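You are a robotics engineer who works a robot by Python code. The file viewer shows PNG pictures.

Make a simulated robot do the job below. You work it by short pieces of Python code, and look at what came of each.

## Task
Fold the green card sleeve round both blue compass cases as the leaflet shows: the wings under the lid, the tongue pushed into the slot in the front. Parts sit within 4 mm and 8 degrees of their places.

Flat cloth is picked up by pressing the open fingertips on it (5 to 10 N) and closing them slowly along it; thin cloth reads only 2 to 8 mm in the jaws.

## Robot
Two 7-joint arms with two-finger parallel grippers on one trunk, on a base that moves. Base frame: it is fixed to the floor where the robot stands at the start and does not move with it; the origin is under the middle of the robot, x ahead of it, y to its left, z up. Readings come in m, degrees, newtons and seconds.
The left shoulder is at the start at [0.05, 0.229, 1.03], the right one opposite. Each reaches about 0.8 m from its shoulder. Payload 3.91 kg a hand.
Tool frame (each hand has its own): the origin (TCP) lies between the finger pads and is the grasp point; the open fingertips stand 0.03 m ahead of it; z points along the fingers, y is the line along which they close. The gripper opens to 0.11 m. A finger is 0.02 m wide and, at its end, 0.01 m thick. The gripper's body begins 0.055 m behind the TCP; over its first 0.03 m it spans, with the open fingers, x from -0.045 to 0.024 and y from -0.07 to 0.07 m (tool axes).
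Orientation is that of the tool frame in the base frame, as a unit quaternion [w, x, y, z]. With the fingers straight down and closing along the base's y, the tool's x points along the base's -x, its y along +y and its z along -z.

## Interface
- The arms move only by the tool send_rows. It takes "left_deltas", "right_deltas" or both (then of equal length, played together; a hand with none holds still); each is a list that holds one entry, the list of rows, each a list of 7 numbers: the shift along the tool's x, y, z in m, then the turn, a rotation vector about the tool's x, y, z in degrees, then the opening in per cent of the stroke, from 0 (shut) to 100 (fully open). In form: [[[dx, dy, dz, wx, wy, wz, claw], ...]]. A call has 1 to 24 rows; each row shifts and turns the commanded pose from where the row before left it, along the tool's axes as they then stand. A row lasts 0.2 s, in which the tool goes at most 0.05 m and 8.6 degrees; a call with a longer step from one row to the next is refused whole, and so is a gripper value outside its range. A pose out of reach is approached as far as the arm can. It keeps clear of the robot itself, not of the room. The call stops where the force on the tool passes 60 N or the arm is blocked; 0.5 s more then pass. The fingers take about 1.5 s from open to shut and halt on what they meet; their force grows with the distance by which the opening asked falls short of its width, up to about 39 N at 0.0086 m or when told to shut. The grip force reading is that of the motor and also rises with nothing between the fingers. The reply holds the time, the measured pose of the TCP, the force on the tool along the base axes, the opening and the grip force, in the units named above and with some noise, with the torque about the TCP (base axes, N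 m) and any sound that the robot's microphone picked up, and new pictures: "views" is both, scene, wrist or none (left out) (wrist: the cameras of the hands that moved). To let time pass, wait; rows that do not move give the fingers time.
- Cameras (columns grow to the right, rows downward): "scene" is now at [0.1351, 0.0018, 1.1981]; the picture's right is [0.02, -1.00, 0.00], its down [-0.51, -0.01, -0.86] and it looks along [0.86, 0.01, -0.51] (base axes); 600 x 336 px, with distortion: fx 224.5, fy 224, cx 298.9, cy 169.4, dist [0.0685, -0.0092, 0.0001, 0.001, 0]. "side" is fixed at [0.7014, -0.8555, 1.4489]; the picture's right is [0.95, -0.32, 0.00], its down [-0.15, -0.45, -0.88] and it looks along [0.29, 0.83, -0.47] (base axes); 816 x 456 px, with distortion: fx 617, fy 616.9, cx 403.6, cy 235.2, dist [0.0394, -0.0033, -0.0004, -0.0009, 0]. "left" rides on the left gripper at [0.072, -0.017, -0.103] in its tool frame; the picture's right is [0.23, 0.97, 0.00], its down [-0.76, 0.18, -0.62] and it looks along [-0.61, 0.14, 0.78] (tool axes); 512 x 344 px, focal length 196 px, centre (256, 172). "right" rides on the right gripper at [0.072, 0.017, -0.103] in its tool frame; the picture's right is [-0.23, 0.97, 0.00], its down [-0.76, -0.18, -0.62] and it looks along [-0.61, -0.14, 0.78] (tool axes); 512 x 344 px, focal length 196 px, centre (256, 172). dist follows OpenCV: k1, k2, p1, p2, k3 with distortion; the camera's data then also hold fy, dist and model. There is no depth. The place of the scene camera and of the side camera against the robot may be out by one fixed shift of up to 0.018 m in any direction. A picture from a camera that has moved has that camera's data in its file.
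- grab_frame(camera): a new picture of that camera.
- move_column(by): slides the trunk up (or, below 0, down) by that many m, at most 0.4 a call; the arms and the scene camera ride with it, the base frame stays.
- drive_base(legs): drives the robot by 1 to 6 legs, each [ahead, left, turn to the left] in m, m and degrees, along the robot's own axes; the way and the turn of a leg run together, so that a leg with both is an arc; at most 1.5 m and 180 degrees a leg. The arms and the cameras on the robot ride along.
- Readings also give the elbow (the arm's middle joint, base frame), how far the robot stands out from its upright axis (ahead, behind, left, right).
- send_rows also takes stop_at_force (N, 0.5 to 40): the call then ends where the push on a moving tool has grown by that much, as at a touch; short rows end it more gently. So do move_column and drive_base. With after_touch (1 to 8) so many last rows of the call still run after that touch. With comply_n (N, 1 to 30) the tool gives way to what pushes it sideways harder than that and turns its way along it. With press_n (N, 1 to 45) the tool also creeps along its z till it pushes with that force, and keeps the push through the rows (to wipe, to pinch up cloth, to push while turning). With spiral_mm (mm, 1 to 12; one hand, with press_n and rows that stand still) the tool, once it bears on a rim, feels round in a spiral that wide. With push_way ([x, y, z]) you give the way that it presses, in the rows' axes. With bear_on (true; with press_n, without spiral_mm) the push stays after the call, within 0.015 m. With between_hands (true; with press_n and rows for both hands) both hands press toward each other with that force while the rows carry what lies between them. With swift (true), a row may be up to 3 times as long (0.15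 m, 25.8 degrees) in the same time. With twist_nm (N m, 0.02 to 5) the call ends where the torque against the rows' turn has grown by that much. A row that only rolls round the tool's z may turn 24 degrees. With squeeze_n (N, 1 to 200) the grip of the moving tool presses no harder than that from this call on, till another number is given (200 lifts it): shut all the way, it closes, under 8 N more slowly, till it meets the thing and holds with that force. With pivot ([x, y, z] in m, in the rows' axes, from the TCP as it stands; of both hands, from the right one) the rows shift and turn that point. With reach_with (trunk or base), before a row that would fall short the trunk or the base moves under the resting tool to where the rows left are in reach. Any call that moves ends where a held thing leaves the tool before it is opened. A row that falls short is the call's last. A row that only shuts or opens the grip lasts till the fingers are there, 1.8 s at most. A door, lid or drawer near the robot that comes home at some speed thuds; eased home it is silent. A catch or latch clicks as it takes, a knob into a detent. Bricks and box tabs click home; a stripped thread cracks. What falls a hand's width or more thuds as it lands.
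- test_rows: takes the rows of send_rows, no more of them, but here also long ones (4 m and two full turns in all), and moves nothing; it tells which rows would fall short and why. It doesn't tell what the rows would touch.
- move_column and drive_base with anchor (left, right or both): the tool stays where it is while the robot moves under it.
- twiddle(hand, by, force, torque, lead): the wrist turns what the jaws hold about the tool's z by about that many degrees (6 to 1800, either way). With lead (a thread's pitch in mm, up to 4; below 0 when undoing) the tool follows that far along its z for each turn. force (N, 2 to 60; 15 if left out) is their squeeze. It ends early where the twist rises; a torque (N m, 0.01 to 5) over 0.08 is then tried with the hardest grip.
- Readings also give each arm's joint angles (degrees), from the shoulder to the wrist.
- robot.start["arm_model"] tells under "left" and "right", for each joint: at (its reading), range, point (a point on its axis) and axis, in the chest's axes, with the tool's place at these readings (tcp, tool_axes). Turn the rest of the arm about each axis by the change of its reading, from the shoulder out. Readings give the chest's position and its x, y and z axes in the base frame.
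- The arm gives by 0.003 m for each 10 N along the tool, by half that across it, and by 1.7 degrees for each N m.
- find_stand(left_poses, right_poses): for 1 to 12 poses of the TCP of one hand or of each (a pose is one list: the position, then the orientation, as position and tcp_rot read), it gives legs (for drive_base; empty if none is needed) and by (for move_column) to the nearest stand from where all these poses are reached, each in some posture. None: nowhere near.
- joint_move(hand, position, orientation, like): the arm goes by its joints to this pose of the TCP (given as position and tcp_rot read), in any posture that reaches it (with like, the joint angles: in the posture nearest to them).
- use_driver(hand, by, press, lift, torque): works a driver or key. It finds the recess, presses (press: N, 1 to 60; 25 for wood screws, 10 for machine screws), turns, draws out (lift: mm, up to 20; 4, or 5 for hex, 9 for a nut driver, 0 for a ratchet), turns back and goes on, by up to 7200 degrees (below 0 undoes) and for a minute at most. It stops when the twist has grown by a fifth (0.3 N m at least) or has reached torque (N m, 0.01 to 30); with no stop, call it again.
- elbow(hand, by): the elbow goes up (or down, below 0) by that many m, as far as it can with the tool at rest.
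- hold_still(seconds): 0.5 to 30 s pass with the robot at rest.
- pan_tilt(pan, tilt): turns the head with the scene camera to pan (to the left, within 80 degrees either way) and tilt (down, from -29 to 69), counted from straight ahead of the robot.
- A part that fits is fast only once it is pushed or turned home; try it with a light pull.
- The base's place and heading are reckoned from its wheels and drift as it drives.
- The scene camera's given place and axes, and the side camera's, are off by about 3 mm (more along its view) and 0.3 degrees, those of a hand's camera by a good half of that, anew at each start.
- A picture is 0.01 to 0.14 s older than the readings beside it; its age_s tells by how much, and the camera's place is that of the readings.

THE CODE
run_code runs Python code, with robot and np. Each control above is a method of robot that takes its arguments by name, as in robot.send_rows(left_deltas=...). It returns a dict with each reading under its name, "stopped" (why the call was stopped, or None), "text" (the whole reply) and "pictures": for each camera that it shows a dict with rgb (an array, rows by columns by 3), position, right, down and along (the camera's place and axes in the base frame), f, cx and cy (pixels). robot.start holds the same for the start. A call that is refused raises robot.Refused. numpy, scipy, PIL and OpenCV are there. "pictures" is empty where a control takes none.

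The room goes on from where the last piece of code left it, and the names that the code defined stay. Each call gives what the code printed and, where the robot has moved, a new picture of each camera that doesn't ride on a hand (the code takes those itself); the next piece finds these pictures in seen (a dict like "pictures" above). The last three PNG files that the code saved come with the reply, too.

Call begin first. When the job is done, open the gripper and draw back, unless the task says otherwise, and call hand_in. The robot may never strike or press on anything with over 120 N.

Request:
begin()

```text
The code runs in /workdir/runs/start0.
clock: 0.0
left_position: [0.544, 0.2344, 1.0591]
left_tcp_rot: [0.001, 0.001, 1.0, 0.001]
left_wrist_force: [-0.1, 0.6, 0.1]
left_torque: [-0.02, -0.02, -0.01]
left_grip_width: 0.1101
left_gripper_force: 0.1
left_joint angles: [108.2, 31.2, -78.9, 63.3, 95.4, -115.2, 34.9]
left_elbow: [0.3088, 0.3723, 1.1191]
right_position: [0.3767, -0.1766, 1.0633]
right_tcp_rot: [0.0, 0.0, 1.0, 0.0]
right_wrist_force: [0.8, -0.4, 0.8]
right_torque: [0.01, 0.01, -0.01]
right_grip_width: 0.1101
right_gripper_force: 0.0
right_joint angles: [110.0, 42.8, -71.8, 106.1, -64.9, 115.2, -108.6]
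right_elbow: [0.2743, -0.4256, 1.1153]
trunk travel left (down, up): [-0.25, 0.253]
robot x, y, heading: [0.0008, -0.0004, -0.2]
stands out: [0.592, 0.295, 0.439, 0.493]
chest position: [0.0003, 0.0001, 1.03]
chest axes: [[1.0, 0.0, 0.0], [0.0, 1.0, 0.0], [0.0, 0.0, 1.0]]
head pan, tilt: [1.0, 30.5]
at 0 s; pictures: scene, side
```

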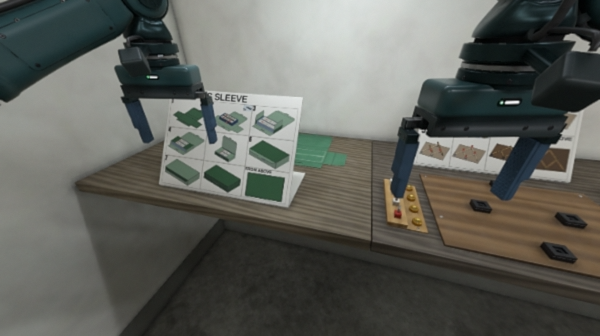

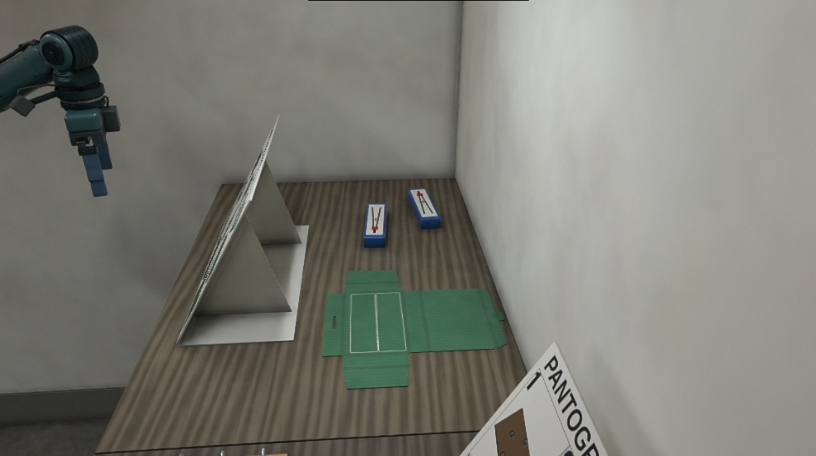

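```python
from PIL import Image
import json
s=robot.start
print(s.keys())
for k,v in s.items():
    if k not in('pictures',): print(k,':',v)
for k,p in s['pictures'].items():
    print(k,{a:b for a,b in p.items() if a!='rgb'},p['rgb'].shape)
def save(rgb,name,box=None,z=1):
    im=Image.fromarray(np.asarray(rgb).astype(np.uint8))
    if box: im=im.crop(box)
    if z!=1: im=im.resize((int(im.width*z),int(im.height*z)),Image.LANCZOS)
    im.save(name)
save(s['pictures']['scene']['rgb'],'a.png',(140,80,360,220),5)
save(s['pictures']['side']['rgb'],'b.png',(290,170,540,410),4)
```

```text
dict_keys(['stopped', 'text', 'clock', 'left_position', 'left_tcp_rot', 'left_wrist_force', 'left_torque', 'left_grip_width', 'left_gripper_force', 'left_joint angles', 'left_elbow', 'right_position', 'right_tcp_rot', 'right_wrist_force', 'right_torque', 'right_grip_width', 'right_gripper_force', 'right_joint angles', 'right_elbow', 'trunk travel left (down, up)', 'robot x, y, heading', 'stands out', 'chest position', 'chest axes', 'head pan, tilt', 'pictures', 'arm_model'])
stopped : None
text : clock: 0.0
left_position: [0.544, 0.2344, 1.0591]
left_tcp_rot: [0.001, 0.001, 1.0, 0.001]
left_wrist_force: [-0.1, 0.6, 0.1]
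left_torque: [-0.02, -0.02, -0.01]
left_grip_width: 0.1101
left_gripper_force: 0.1
left_joint angles: [108.2, 31.2, -78.9, 63.3, 95.4, -115.2, 34.9]
left_elbow: [0.3088, 0.3723, 1.1191]
right_position: [0.3767, -0.1766, 1.0633]
right_tcp_rot: [0.0, 0.0, 1.0, 0.0]
right_wrist_force: [0.8, -0.4, 0.8]
right_torque: [0.01, 0.01, -0.01]
right_grip_width: 0.1101
right_gripper_force: 0.0
right_joint angles: [110.0, 42.8, -71.8, 106.1, -64.9, 115.2, -108.6]
right_elbow: [0.2743, -0.4256, 1.1153]
trunk travel left (down, up): [-0.25, 0.253]
robot x, y, heading: [0.0008, -0.0004, -0.2]
stands out: [0.592, 0.295, 0.439, 0.493]
chest position: [0.0003, 0.0001, 1.03]
chest axes: [[1.0, 0.0, 0.0], [0.0, 1.0, 0.0], [0.0, 0.0, 1.0]]
head pan, tilt: [1.0, 30.5]
clock : 0.0
left_position : [0.544, 0.2344, 1.0591]
left_tcp_rot : [0.001, 0.001, 1.0, 0.001]
left_wrist_force : [-0.1, 0.6, 0.1]
left_torque : [-0.02, -0.02, -0.01]
left_grip_width : 0.1101
left_gripper_force : 0.1
left_joint angles : [108.2, 31.2, -78.9, 63.3, 95.4, -115.2, 34.9]
left_elbow : [0.3088, 0.3723, 1.1191]
right_position : [0.3767, -0.1766, 1.0633]
right_tcp_rot : [0.0, 0.0, 1.0, 0.0]
right_wrist_force : [0.8, -0.4, 0.8]
right_torque : [0.01, 0.01, -0.01]
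right_grip_width : 0.1101
right_gripper_force : 0.0
right_joint angles : [110.0, 42.8, -71.8, 106.1, -64.9, 115.2, -108.6]
right_elbow : [0.2743, -0.4256, 1.1153]
trunk travel left (down, up) : [-0.25, 0.253]
robot x, y, heading : [0.0008, -0.0004, -0.2]
stands out : [0.592, 0.295, 0.439, 0.493]
chest position : [0.0003, 0.0001, 1.03]
chest axes : [[1.0, 0.0, 0.0], [0.0, 1.0, 0.0], [0.0, 0.0, 1.0]]
head pan, tilt : [1.0, 30.5]
arm_model : {'left': {'at': [108.18, 31.17, -78.88, 63.3, 95.39, -115.17, 34.88], 'range': [[-66.0, 170.0], [-23.0, 147.0], [-147.0, 147.0], [2.0, 144.0], [-164.0, 164.0], [-115.0, 115.0], [-172.0, 172.0]], 'point': [[0.05, 0.1646, 0.0], [0.05, 0.229, 0.0], [0.1256, 0.2771, 0.0248], [0.3104, 0.3727, 0.0896], [0.3925, 0.3398, 0.1321], [0.544, 0.2343, 0.2188], [0.544, 0.2343, 0.1638]], 'axis': [[0.0, -1.0, 0.0], [-0.312, 0.0, 0.9501], [-0.8129, -0.5176, -0.2669], [0.401, -0.165, -0.9011], [-0.7427, 0.5174, -0.4252], [-0.5717, -0.8205, 0.0001], [0.0002, 0.0001, 1.0]], 'slides': [False, False, False, False, False, False, False], 'tcp': [0.5439, 0.2343, 0.0288], 'tool_axes': [[-1.0, -0.0002, 0.0002], [-0.0002, 1.0, -0.0001], [-0.0002, -0.0001, -1.0]]}, 'right': {'at': [109.99, 42.77, -71.76, 106.06, -64.93, 115.16, -108.61], 'range': [[-66.0, 170.0], [-23.0, 147.0], [-147.0, 147.0], [2.0, 144.0], [-164.0, 164.0], [-115.0, 115.0], [-172.0, 172.0]], 'point': [[0.05, -0.1646, 0.0], [0.05, -0.229, 0.0], [0.1142, -0.2921, 0.0233], [0.2739, -0.4256, 0.0881], [0.3176, -0.3524, 0.1366], [0.3765, -0.1774, 0.2233], [0.3765, -0.1774, 0.1683]], 'axis': [[0.0, -1.0, 0.0], [0.3418, 0.0, -0.9398], [0.6899, -0.679, 0.2509], [-0.5244, -0.2298, 0.8199], [0.2888, 0.8579, 0.4251], [-0.9478, 0.319, 0.0001], [-0.0001, -0.0001, -1.0]], 'slides': [False, False, False, False, False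, False, False], 'tcp': [0.3765, -0.1774, 0.0333], 'tool_axes': [[-1.0, -0.0002, 0.0001], [-0.0002, 1.0, -0.0001], [-0.0001, -0.0001, -1.0]]}}
scene {'position': array([0.1351, 0.0018, 1.1981]), 'right': array([ 0.0168, -0.9999,  0.    ]), 'down': array([-0.5073, -0.0085, -0.8617]), 'along': array([ 0.8616,  0.0145, -0.5074]), 'f': 224.5, 'cx': 298.9, 'cy': 169.4, 'fy': 224.0, 'dist': array([ 0.0685, -0.0092,  0.0001,  0.001 ,  0.    ]), 'model': 'radial', 'age_s': 0.103} (336, 600, 3)
right {'position': array([ 0.3031, -0.161 ,  1.1662]), 'right': array([2.260e-01, 9.742e-01, 5.000e-04]), 'down': array([ 0.7621, -0.1771,  0.6227]), 'along': array([ 0.6067, -0.1404, -0.7824]), 'f': 196.2, 'cx': 256.0, 'cy': 172.0, 'age_s': 0.112} (344, 512, 3)
left {'position': array([0.4717, 0.2182, 1.1623]), 'right': array([-0.229 ,  0.9734, -0.    ]), 'down': array([0.7609, 0.1791, 0.6237]), 'along': array([ 0.6071,  0.1428, -0.7817]), 'f': 196.2, 'cx': 256.0, 'cy': 172.0, 'age_s': 0.1} (344, 512, 3)
side {'position': array([ 0.7014, -0.8555,  1.4489]), 'right': array([ 0.9458, -0.3248,  0.    ]), 'down': array([-0.1536, -0.4474, -0.8811]), 'along': array([ 0.2862,  0.8333, -0.473 ]), 'f': 617.0, 'cx': 403.6, 'cy': 235.2, 'fy': 616.9, 'dist': array([ 0.0394, -0.0033, -0.0004, -0.0009,  0.    ]), 'model': 'radial', 'age_s': 0.093} (456, 816, 3)
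at 0 s; pictures: a.png, b.png
```

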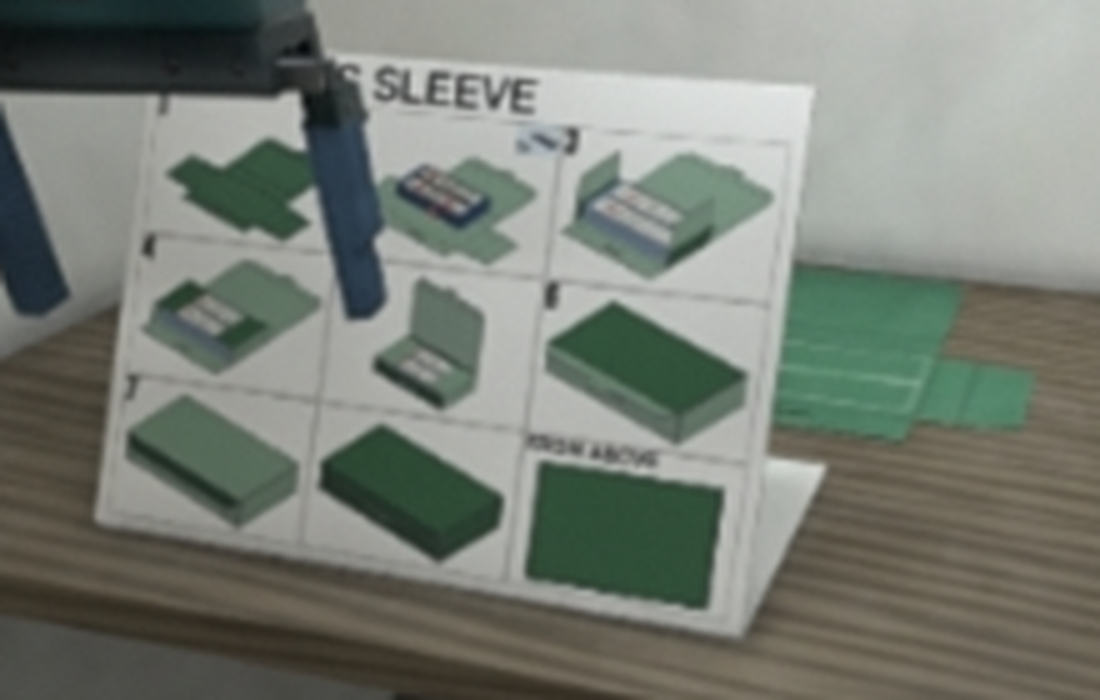

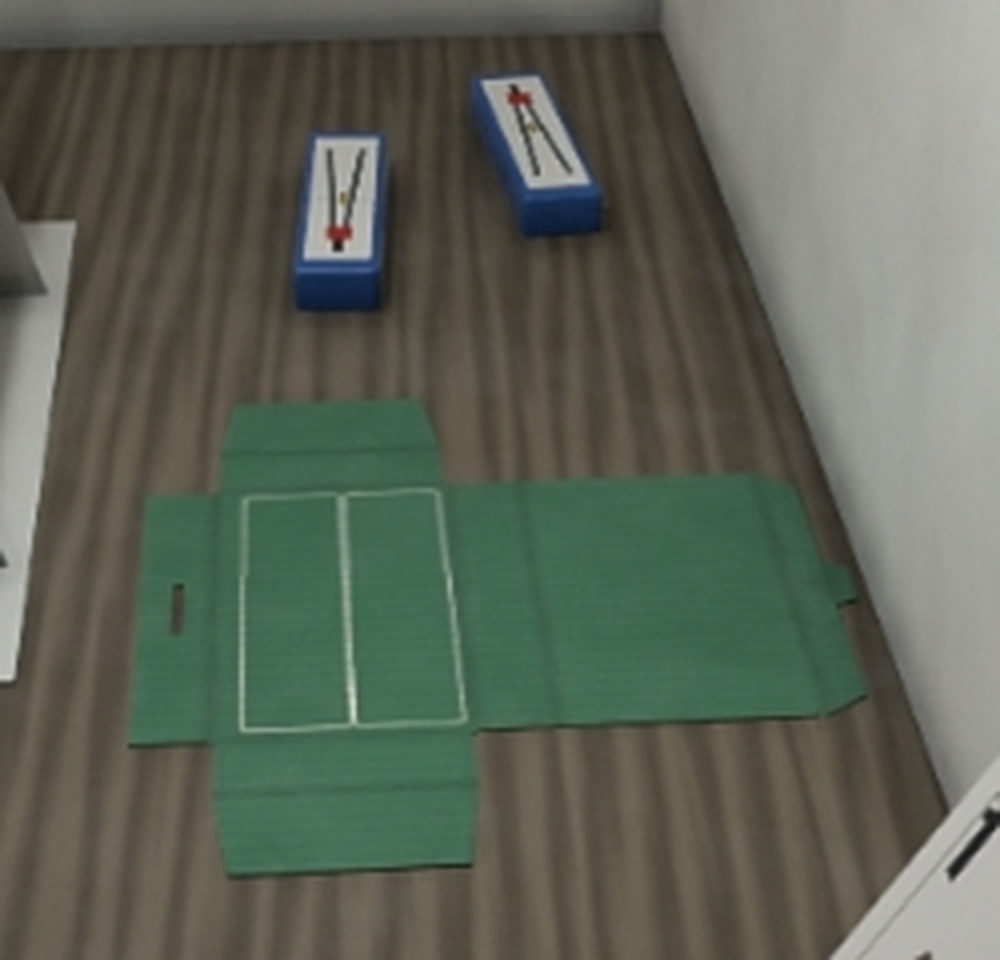

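```python
save(s['pictures']['left']['rgb'],'a.png',None,2.5)
save(s['pictures']['right']['rgb'],'b.png',None,2.5)
```

```text
at 0 s; pictures: a.png, b.png
```

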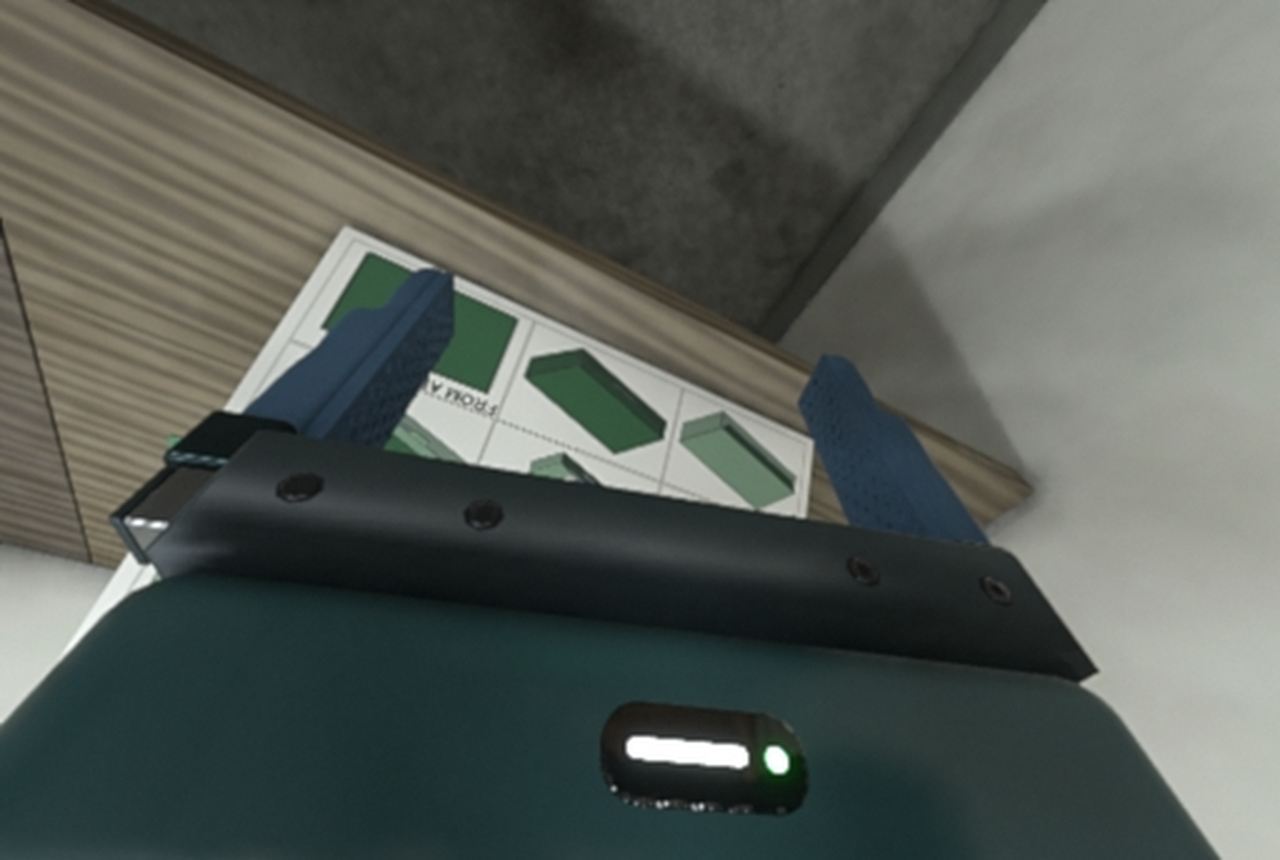

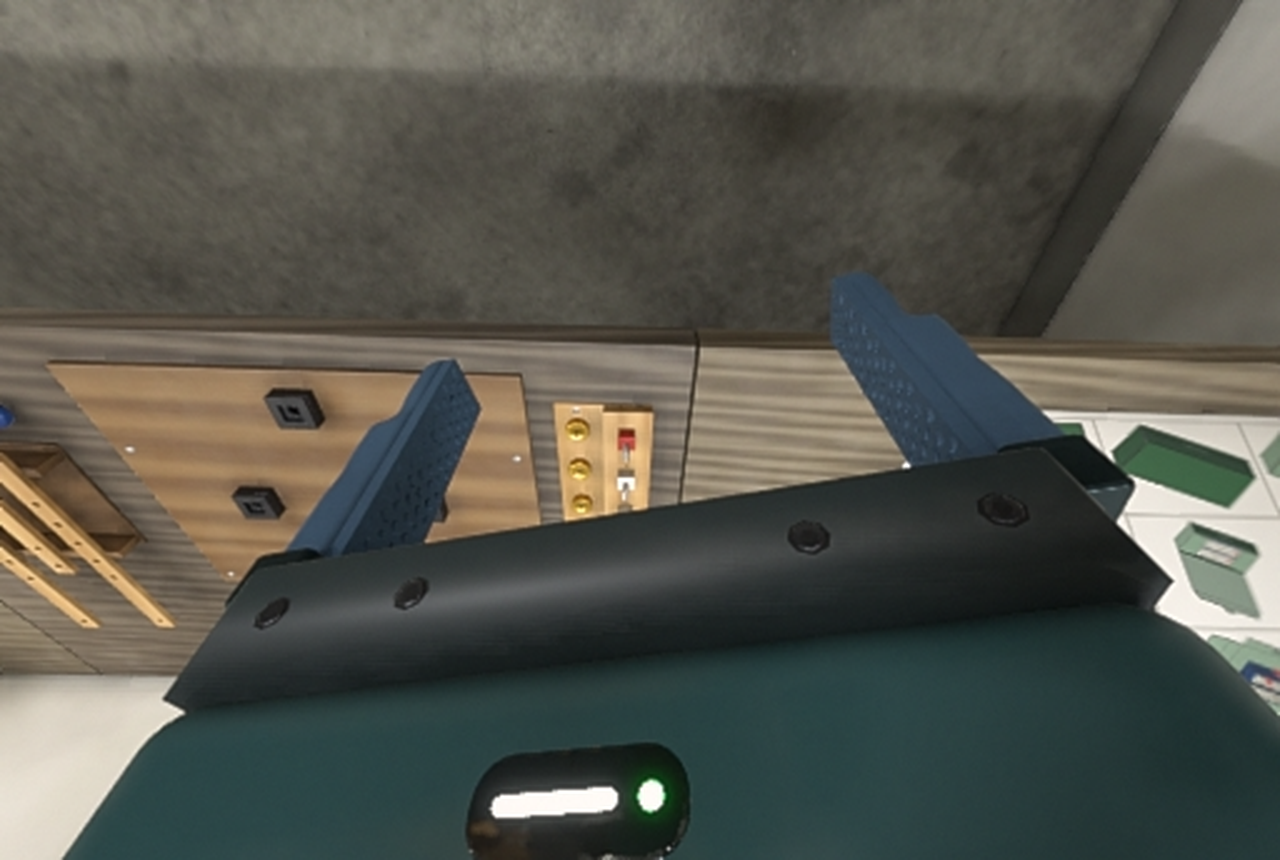

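```python
import cv2
from scipy.spatial.transform import Rotation as Rot
np.set_printoptions(precision=4,suppress=True,linewidth=150)
def KD(p):
    K=np.array([[p['f'],0,p['cx']],[0,p.get('fy',p['f']),p['cy']],[0,0,1.]])
    D=np.array(p.get('dist',np.zeros(5)),float)
    return K,D
def ray(p,uv):
    K,D=KD(p)
    x,y=cv2.undistortPoints(np.array([[uv]],float),K,D).ravel()
    d=x*np.array(p['right'])+y*np.array(p['down'])+np.array(p['along'])
    return np.array(p['position'],float),d/np.linalg.norm(d)
def proj(p,X):
    K,D=KD(p)
    X=np.atleast_2d(np.array(X,float))-np.array(p['position'])
    C=X@np.array([p['right'],p['down'],p['along']]).T
    return cv2.projectPoints(C.reshape(-1,1,3),np.zeros(3),np.zeros(3),K,D)[0].reshape(-1,2)
def onz(p,uv,z):
    o,d=ray(p,uv); return o+d*(z-o[2])/d[2]
def tri(*obs):
    A=np.zeros((3,3));b=np.zeros(3);R=[]
    for p,uv in obs:
        o,d=ray(p,uv);M=np.eye(3)-np.outer(d,d);A+=M;b+=M@o;R.append((o,M))
    X=np.linalg.solve(A,b)
    return X,[round(float(np.linalg.norm(M@(X-o))),4) for o,M in R]
sc=s['pictures']['scene'];sd=s['pictures']['side']
print('leaflet front right',tri((sc,(288.4,207)),(sd,(177,345))))
print('leaflet back right',tri((sc,(305,173)),(sd,(293.5,340))))
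print('wing c1',tri((sc,(345,165)),(sd,(347,389))))
print('wing c2',tri((sc,(346.5,154.5)),(sd,(408,386))))
print('front c',tri((sc,(321,168)),(sd,(322.5,356))))
print('table FL',tri((sc,(75,183)),(sd,(221,184))))
```

```text
leaflet front right (array([0.6118, 0.0399, 0.8007]), [0.0028, 0.0028])
leaflet back right (array([ 0.7959, -0.0066,  0.7977]), [0.0029, 0.0029])
wing c1 (array([ 0.8516, -0.1523,  0.7987]), [0.0024, 0.0024])
wing c2 (array([ 0.9424, -0.173 ,  0.7958]), [0.0022, 0.0022])
front c (array([ 0.8328, -0.0638,  0.7972]), [0.0034, 0.0034])
table FL (array([0.7332, 0.7077, 0.7955]), [0.0053, 0.0053])
at 0 s; pictures: none, as the robot has not moved
```

```python
from PIL import ImageDraw
def topmap(p,z,x0,x1,y0,y1,res=0.001,grid=0.05,name=None,frame=None):
    # image up = +x, left = +y ; frame=(origin xy, yaw) optional
    xs=np.arange(x1,x0,-res); ys=np.arange(y1,y0,-res)
    X,Y=np.meshgrid(xs,ys,indexing='ij')
    P=np.stack([X.ravel(),Y.ravel(),np.full(X.size,z)],1)
    if frame is not None:
        (ox,oy),a=frame; c,s_=np.cos(np.radians(a)),np.sin(np.radians(a))
        P=np.stack([ox+c*P[:,0]-s_*P[:,1],oy+s_*P[:,0]+c*P[:,1],P[:,2]],1)
    C=(P-np.array(p['position']))@np.array([p['right'],p['down'],p['along']]).T
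    K,D=KD(p); x=C[:,0]/C[:,2];y=C[:,1]/C[:,2];r2=x*x+y*y
    k=1+D[0]*r2+D[1]*r2**2+D[4]*r2**3
    xd=x*k+2*D[2]*x*y+D[3]*(r2+2*x*x); yd=y*k+D[2]*(r2+2*y*y)+2*D[3]*x*y
    u=K[0,0]*xd+K[0,2];v=K[1,1]*yd+K[1,2]
    bad=(C[:,2]<=0.01)|(r2>4); u[bad]=-10
    im=cv2.remap(np.asarray(p['rgb']),u.reshape(X.shape).astype(np.float32),v.reshape(X.shape).astype(np.float32),cv2.INTER_CUBIC)
    I=Image.fromarray(im)
    if grid:
        d=ImageDraw.Draw(I,'RGBA')
        for gx in np.arange(np.ceil(x0/grid)*grid,x1,grid):
            r=(x1-gx)/res; d.line([(0,r),(I.width,r)],fill=(255,255,0,70)); d.text((2,r),'%.3f'%gx,fill=(255,255,0,255))
        for gy in np.arange(np.ceil(y0/grid)*grid,y1,grid):
            c_=(y1-gy)/res; d.line([(c_,0),(c_,I.height)],fill=(255,255,0,70)); d.text((c_+2,2),'%.3f'%gy,fill=(255,255,0,255))
    if name: I.save(name)
    return I
topmap(sd,0.798,0.45,1.4,-0.4,0.8,0.001,name='a.png')
topmap(sc,0.798,0.3,1.4,-0.9,0.8,0.0015,0.1,name='b.png')
```

```text
at 0 s; pictures: a.png, b.png
```

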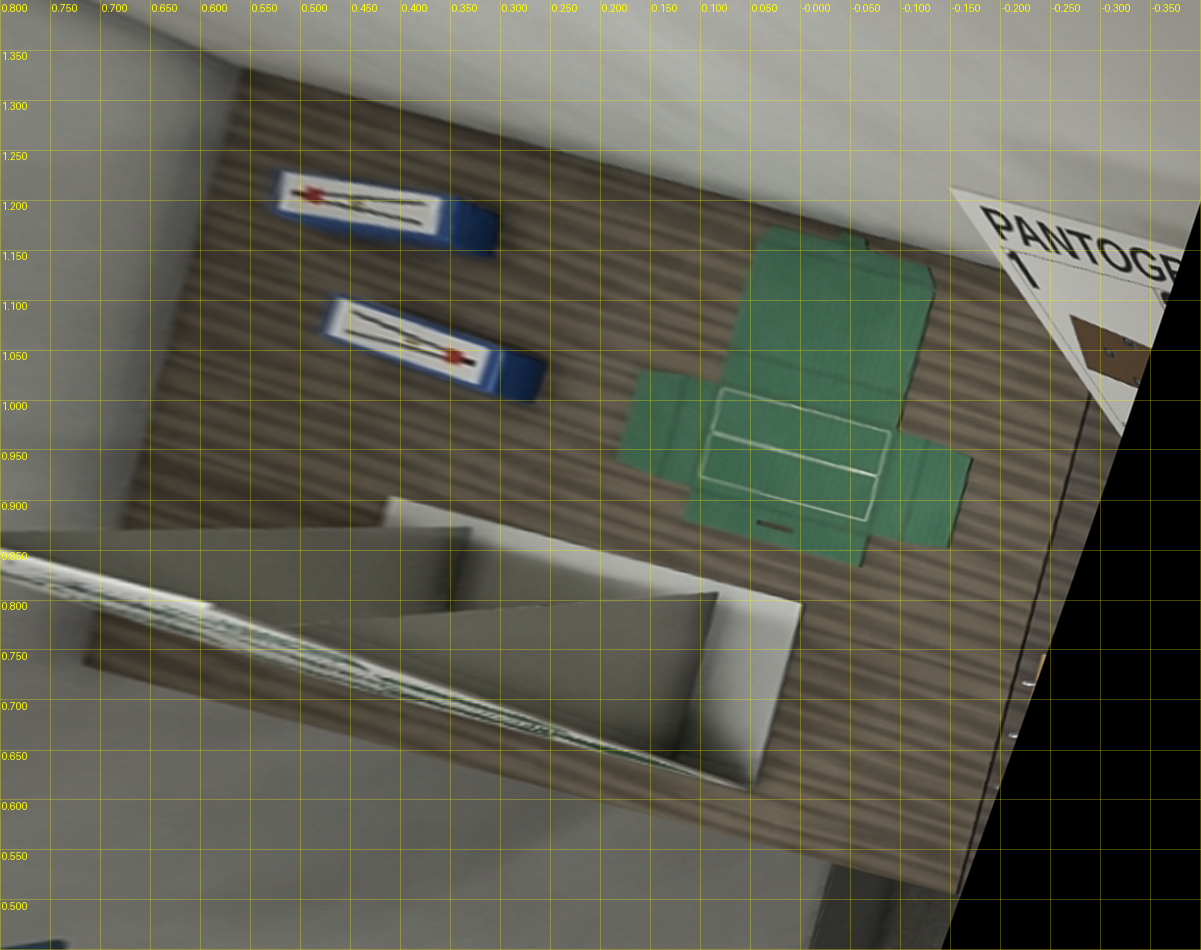

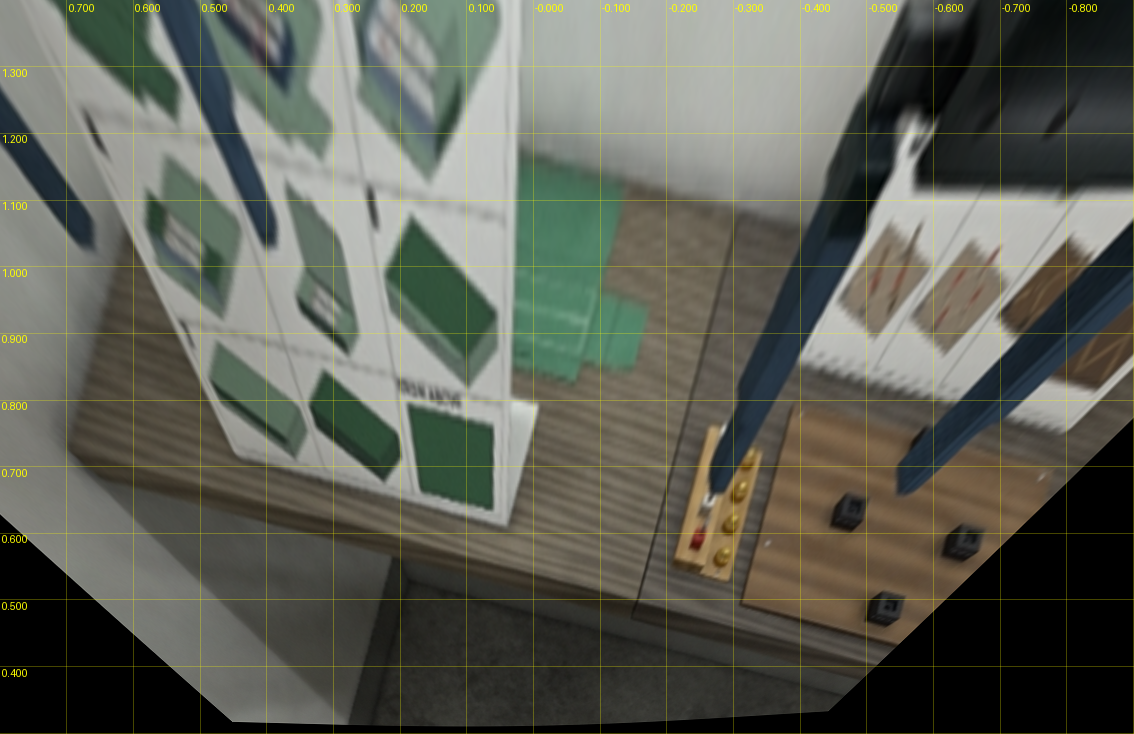

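```python
save(sd['rgb'],'a.png',(160,100,320,360),4)
o,d=ray(sc,(302.5,97))
for t in np.arange(0.5,0.8,0.03):
    X=o+d*t; print(X,proj(sd,X))
print(tri((sc,(159,184)),(sd,(221,262))))
```

```text
[0.6229 0.0025 1.0882] [[149.3211 196.2631]]
[0.6521 0.0025 1.0816] [[172.6239 197.7472]]
[0.6814 0.0026 1.0751] [[195.2467 199.1853]]
[0.7107 0.0026 1.0685] [[217.2244 200.5798]]
[0.7399 0.0026 1.0619] [[238.5894 201.9329]]
[0.7692 0.0027 1.0553] [[259.3722 203.2468]]
[0.7985 0.0027 1.0487] [[279.6011 204.5233]]
[0.8277 0.0028 1.0421] [[299.3023 205.7644]]
[0.857  0.0028 1.0355] [[318.5007 206.9716]]
[0.8863 0.0028 1.0289] [[337.2194 208.1466]]
[0.9155 0.0029 1.0223] [[355.4798 209.2909]]
(array([0.7104, 0.4285, 0.7674]), [0.0357, 0.0357])
at 0 s; pictures: a.png
```

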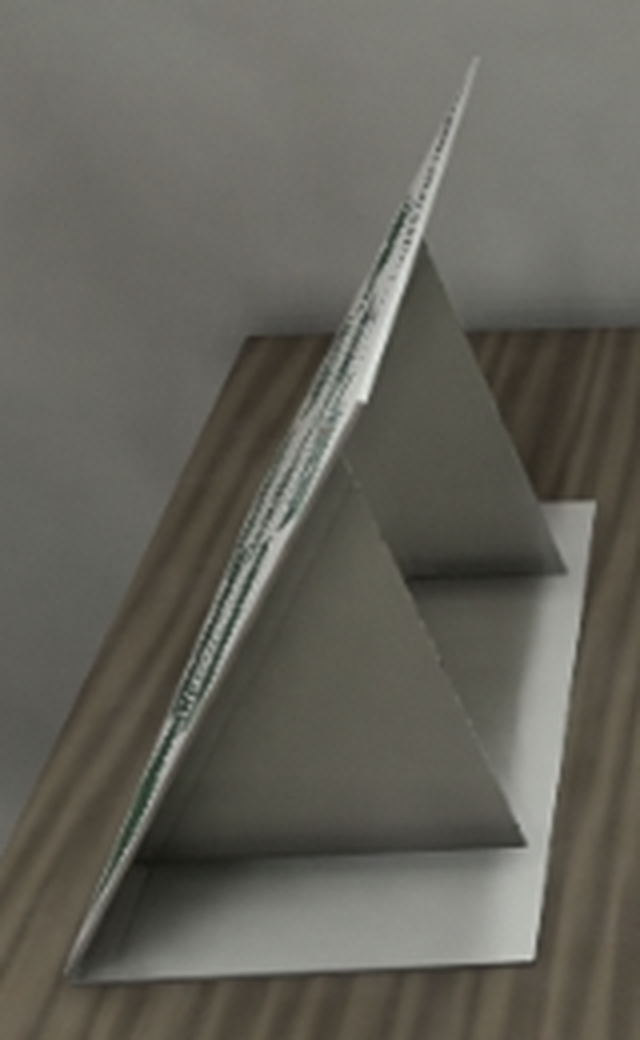

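```python
YAW=-14.7
RT=Rot.from_euler('z',YAW,degrees=True)
def T2B(p): return RT.apply(np.array(p,float))
def B2T(p): return RT.inv().apply(np.array(p,float))
R0=Rot.from_matrix(np.diag([-1.,1,-1]))
def q2R(q): return Rot.from_quat([q[1],q[2],q[3],q[0]])
def R2q(R):
    q=R.as_quat(); return [float(q[3]),float(q[0]),float(q[1]),float(q[2])]
def ori(yaw=0,pitch=0,roll=0):
    # table frame. tool down, then yaw about vertical; then lean: pitch>0 tips point away (+u), roll>0 tips point to +v (left)
    return RT*Rot.from_euler('x',roll,degrees=True)*Rot.from_euler('y',-pitch,degrees=True)*Rot.from_euler('z',yaw,degrees=True)*R0
last=s
GR={'left':100.,'right':100.}
def meas(h,r=None):
    r=r or last
    return np.array(r[h+'_position'],float),q2R(r[h+'_tcp_rot'])
def show(r=None,hs=('left','right')):
    r=r or last
    for h in hs:
        p,R=meas(h,r); M=(RT.inv()*R).as_matrix()
        print(h,'T',B2T(p),'z',M[:,2].round(3),'y',M[:,1].round(3),'F',B2T(r[h+'_wrist_force']).round(1),'w',r[h+'_grip_width'],'gf',r[h+'_gripper_force'],'elb',B2T(r[h+'_elbow']).round(3),'j',r[h+'_joint angles'])
    if r.get('stopped'): print('STOPPED',r['stopped'])
    ex=[l for l in r['text'].split('\n') if not l.startswith(('clock','left_','right_','trunk','robot x','stands','chest','head'))]
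    if ex: print('  >>',ex)
def mkrows(p,R,wps,g0):
    rows=[]
    for (p1,R1,g,n) in wps:
        rv=(R.inv()*R1).as_rotvec(); p0=p.copy();Ra=R
        for i in range(1,n+1):
            pn=p0+(p1-p0)*i/n; Rn=Ra*Rot.from_rotvec(rv*i/n)
            rows.append([float(x) for x in R.inv().apply(pn-p)]+[float(x) for x in (R.inv()*Rn).as_rotvec(degrees=True)]+[float(g)])
            p,R=pn,Rn
    return rows
def nrows(p,R,p1,R1,step=0.03,astep=7):
    return max(1,int(np.ceil(np.linalg.norm(p1-p)/step)),int(np.ceil((R.inv()*R1).magnitude()*180/np.pi/astep)))
def send(**kw):
    global last
    kw.setdefault('views','none')
    last=robot.send_rows(**kw); return last
def goto(h,pT=None,R1=None,g=None,step=0.03,astep=7,test=False,**kw):
    p,R=meas(h)
    p1=p if pT is None else T2B(pT); R1=R if R1 is None else R1
    if g is None: g=GR[h]
    rows=mkrows(p,R,[(p1,R1,g,nrows(p,R,p1,R1,step,astep))],g)
    if test:
        return robot.test_rows(**{h+'_deltas':[rows[:24]]})['text']
    GR[h]=g
    for i in range(0,len(rows),24):
        r=send(**{h+'_deltas':[rows[i:i+24]]},**kw)
        if r['stopped']: break
    return r
def grab(c):
    r=robot.grab_frame(camera=c); return r['pictures'][c]
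print(goto('left',(0.50,0.40,1.0),ori(0,40),test=True))
r=goto('left',(0.50,0.40,1.0),ori(0,40)); show()
pl=grab('left'); save(np.rot90(pl['rgb'],2),'a.png',None,2.5)
```

```text
every row is in reach
left T [0.499  0.4014 1.0009] z [ 0.641 -0.002 -0.767] y [ 0.001  1.    -0.003] F [-1.2  0.1 -0.6] w 0.1101 gf 0.1 elb [0.115 0.518 1.057] j [96.8, 54.9, -78.4, 96.1, 77.6, -71.0, 28.2]
right T [ 0.4092 -0.0753  1.0633] z [ 0.  0. -1.] y [-0.254  0.967  0.   ] F [-0.2 -0.4  0. ] w 0.1101 gf 0.1 elb [ 0.374 -0.344  1.119] j [109.9, 42.8, -71.8, 106.2, -65.0, 115.1, -108.6]
  >> ["left joints allow a turn about the tool's z of: [200.0, -140.0]"]
at 2 s; pictures: scene, side, a.png
```

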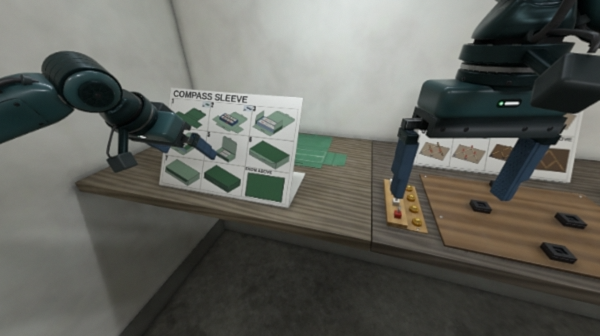

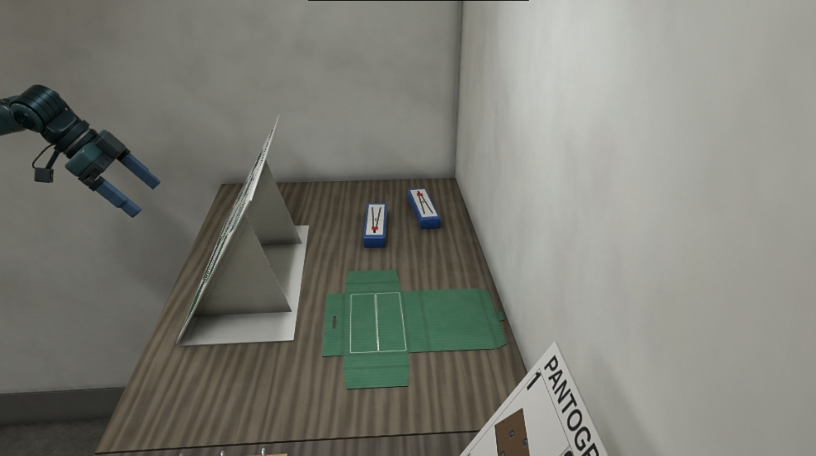

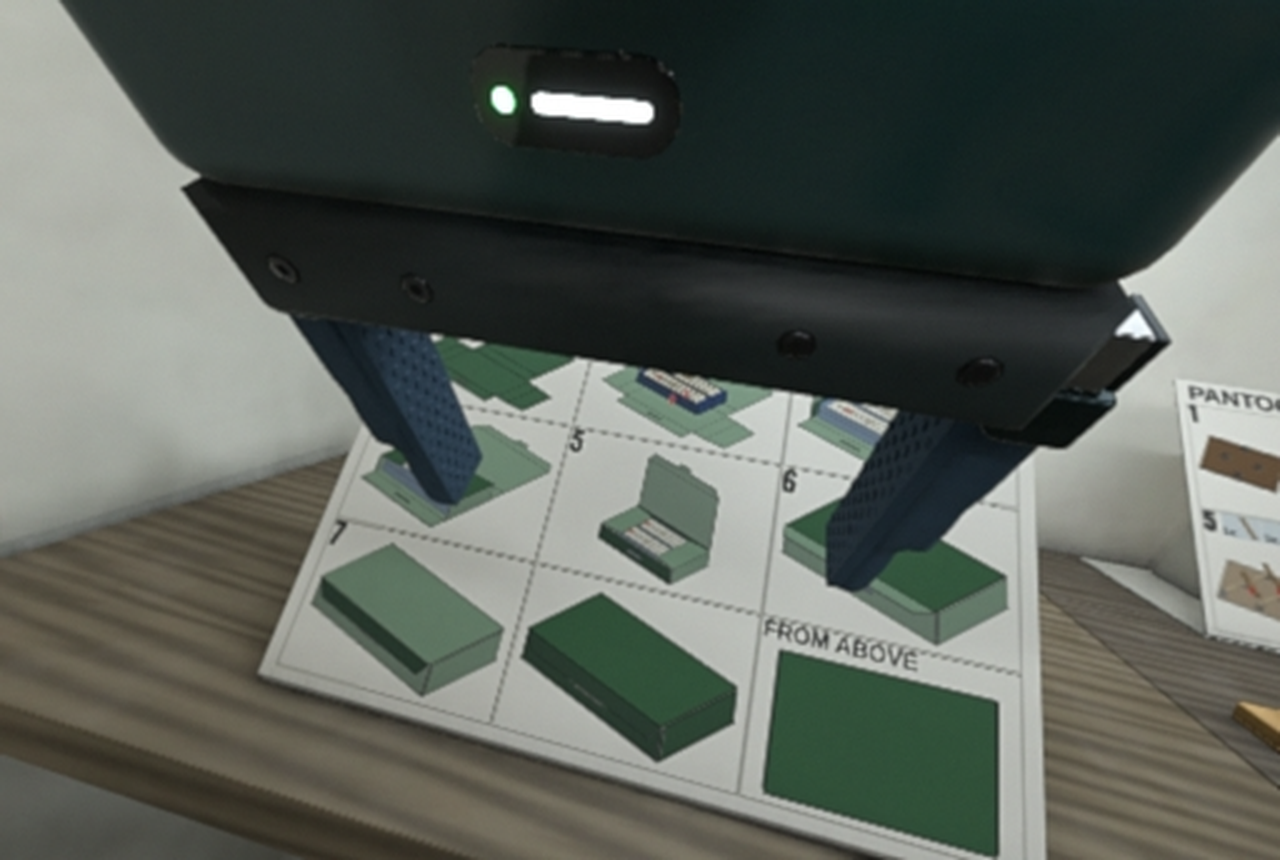

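```python
def planemap(p,o,e1,e2,a0,a1,b0,b1,res,name=None):
    # o,e1(right),e2(up) in T frame
    A,Bq=np.meshgrid(np.arange(a0,a1,res),np.arange(b1,b0,-res))
    P=T2B(np.array(o)+A.reshape(-1,1)*np.array(e1)+Bq.reshape(-1,1)*np.array(e2))
    C=(P-np.array(p['position']))@np.array([p['right'],p['down'],p['along']]).T
    K,D=KD(p); x=C[:,0]/C[:,2];y=C[:,1]/C[:,2];r2=x*x+y*y
    k=1+D[0]*r2+D[1]*r2**2
    xd=x*k+2*D[2]*x*y+D[3]*(r2+2*x*x); yd=y*k+D[2]*(r2+2*y*y)+2*D[3]*x*y
    u=K[0,0]*xd+K[0,2];v=K[1,1]*yd+K[1,2]; u[(C[:,2]<0.01)|(r2>4)]=-10
    im=cv2.remap(np.asarray(p['rgb']),u.reshape(A.shape).astype(np.float32),v.reshape(A.shape).astype(np.float32),cv2.INTER_CUBIC)
    I=Image.fromarray(im)
    if name: I.save(name)
    return I
def leafpt(v,sl,off): return np.array([0.58+0.5*sl-0.866*off,v,0.80+0.866*sl+0.5*off])
LP=[]
for v,sl in((0.40,0.20),(0.27,0.12),(0.47,0.05)):
    p=leafpt(v,sl+0.02,0.085)
    r=goto('left',p,ori(0,40)); show(hs=['left'])
    pl=grab('left');LP.append(pl)
    planemap(pl,(0.58,0,0.8),(0,-1,0),(0.5,0,0.866),-v-0.17,-v+0.17,sl-0.11,sl+0.11,0.0003,'abc'[len(LP)-1]+'.png')
```

```text
left T [0.617  0.3972 1.0319] z [ 0.639 -0.001 -0.769] y [-0.003  1.    -0.004] F [ 0.   0.3 -0.1] w 0.1101 gf 0.1 elb [0.215 0.444 1.079] j [99.0, 31.4, -76.5, 58.6, 78.6, -70.7, 13.0]
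  >> ["left joints allow a turn about the tool's z of: [180.0, -160.0]"]
left T [0.5759 0.2727 0.9644] z [ 0.646  0.004 -0.764] y [-0.003  1.     0.003] F [0.4 0.3 0. ] w 0.1101 gf 0.1 elb [0.215 0.449 1.052] j [94.0, 32.4, -81.8, 86.9, 66.2, -69.8, 42.8]
  >> ["left joints allow a turn about the tool's z of: [220.0, -180.0]"]
left T [0.5412 0.4687 0.8994] z [ 0.648 -0.002 -0.762] y [ 0.     1.    -0.002] F [ 1.5 -0.2  0.7] w 0.1101 gf 0.1 elb [0.122 0.515 1.018] j [86.0, 53.8, -81.0, 81.5, 76.9, -56.1, 15.4]
  >> ["left joints allow a turn about the tool's z of: [180.0, -160.0]"]
at 7 s; pictures: scene, side, a.png, b.png, c.png
```

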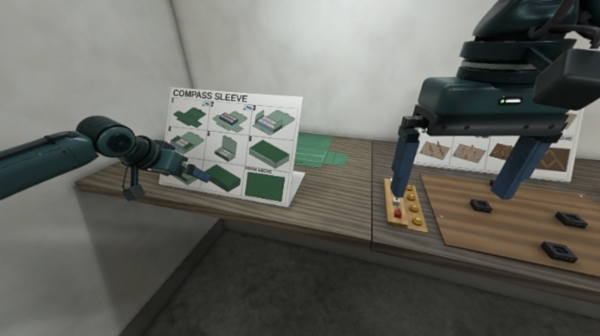

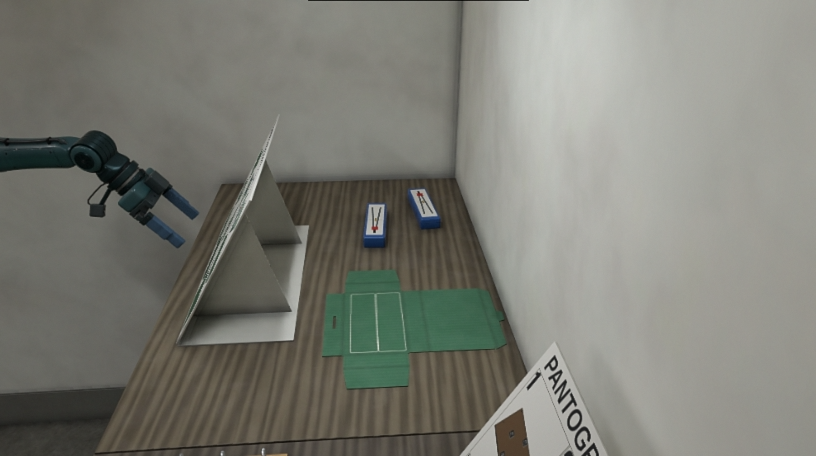

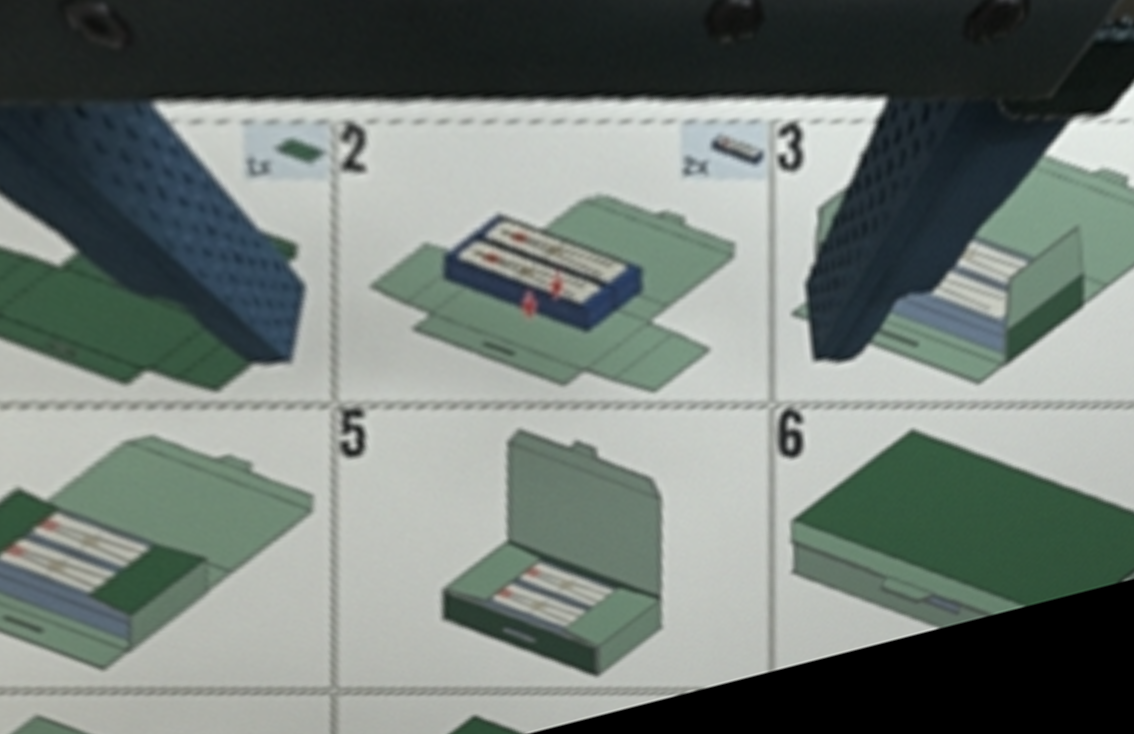

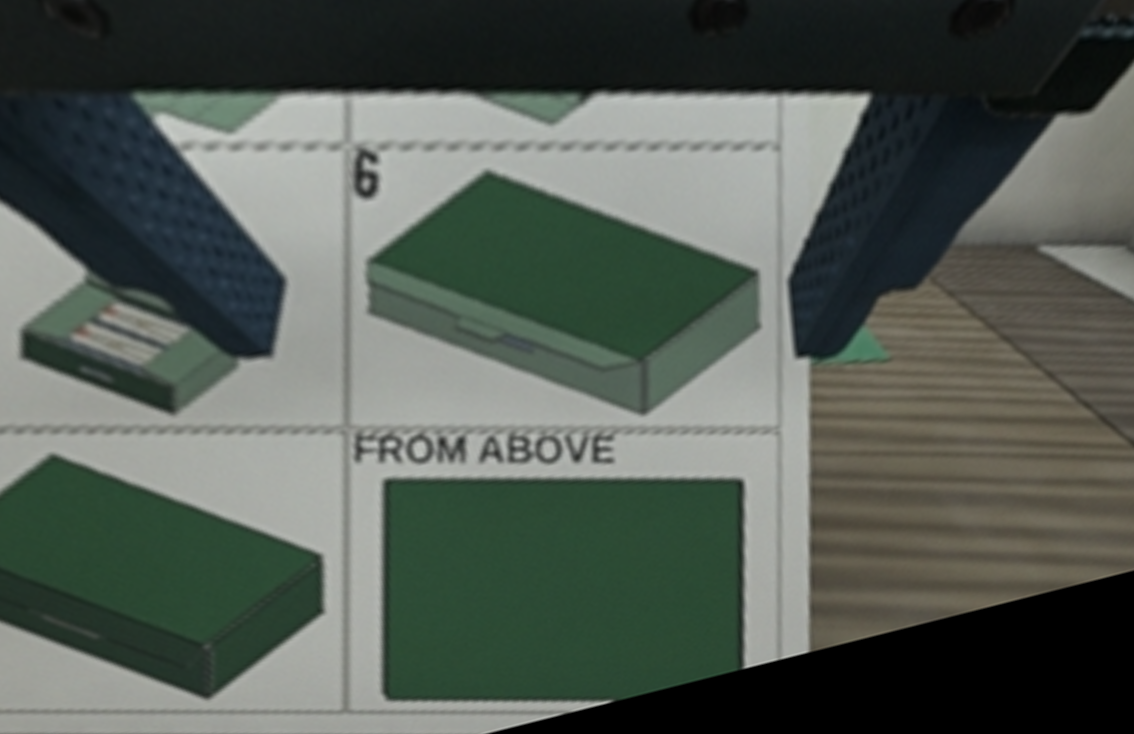

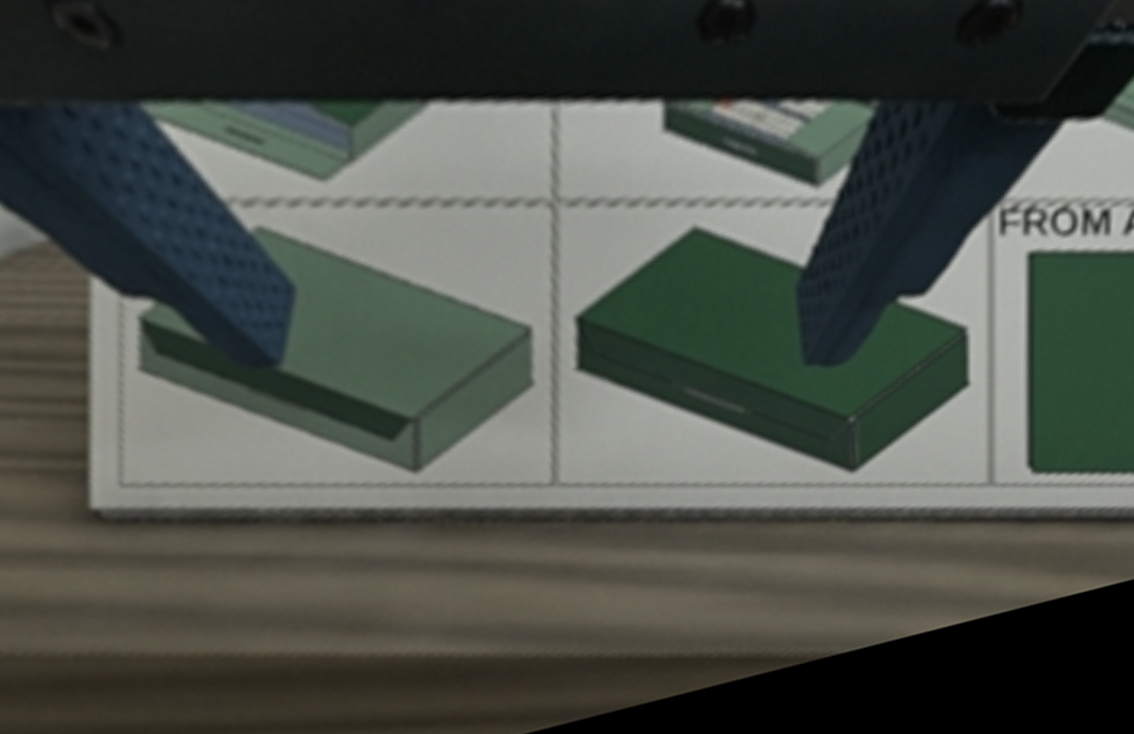

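```python
r=goto('left',(0.36,0.36,1.06),ori(0,0)); show(hs=['left'])
r=robot.pan_tilt(pan=0,tilt=69); last=r
p=r['pictures']['scene']; save(p['rgb'],'a.png',None,2); print(p['position'],p['along'])
pl=grab('left'); save(np.rot90(pl['rgb'],2),'b.png',None,2)
print(r['stands out'])
```

```text
left T [0.3628 0.361  1.0617] z [-0.001  0.006 -1.   ] y [0.004 1.    0.006] F [ 0.3  0.9 -0.4] w 0.1101 gf 0.0 elb [0.122 0.497 1.136] j [118.5, 48.5, -88.6, 92.2, 110.4, -111.8, 32.9]
  >> ["left joints allow a turn about the tool's z of: [200.0, -140.0]"]
[ 0.0918 -0.      1.1403] [ 0.3624 -0.0001 -0.932 ]
[0.491, 0.295, 0.511, 0.493]
at 10 s; pictures: scene, side, a.png, b.png
```

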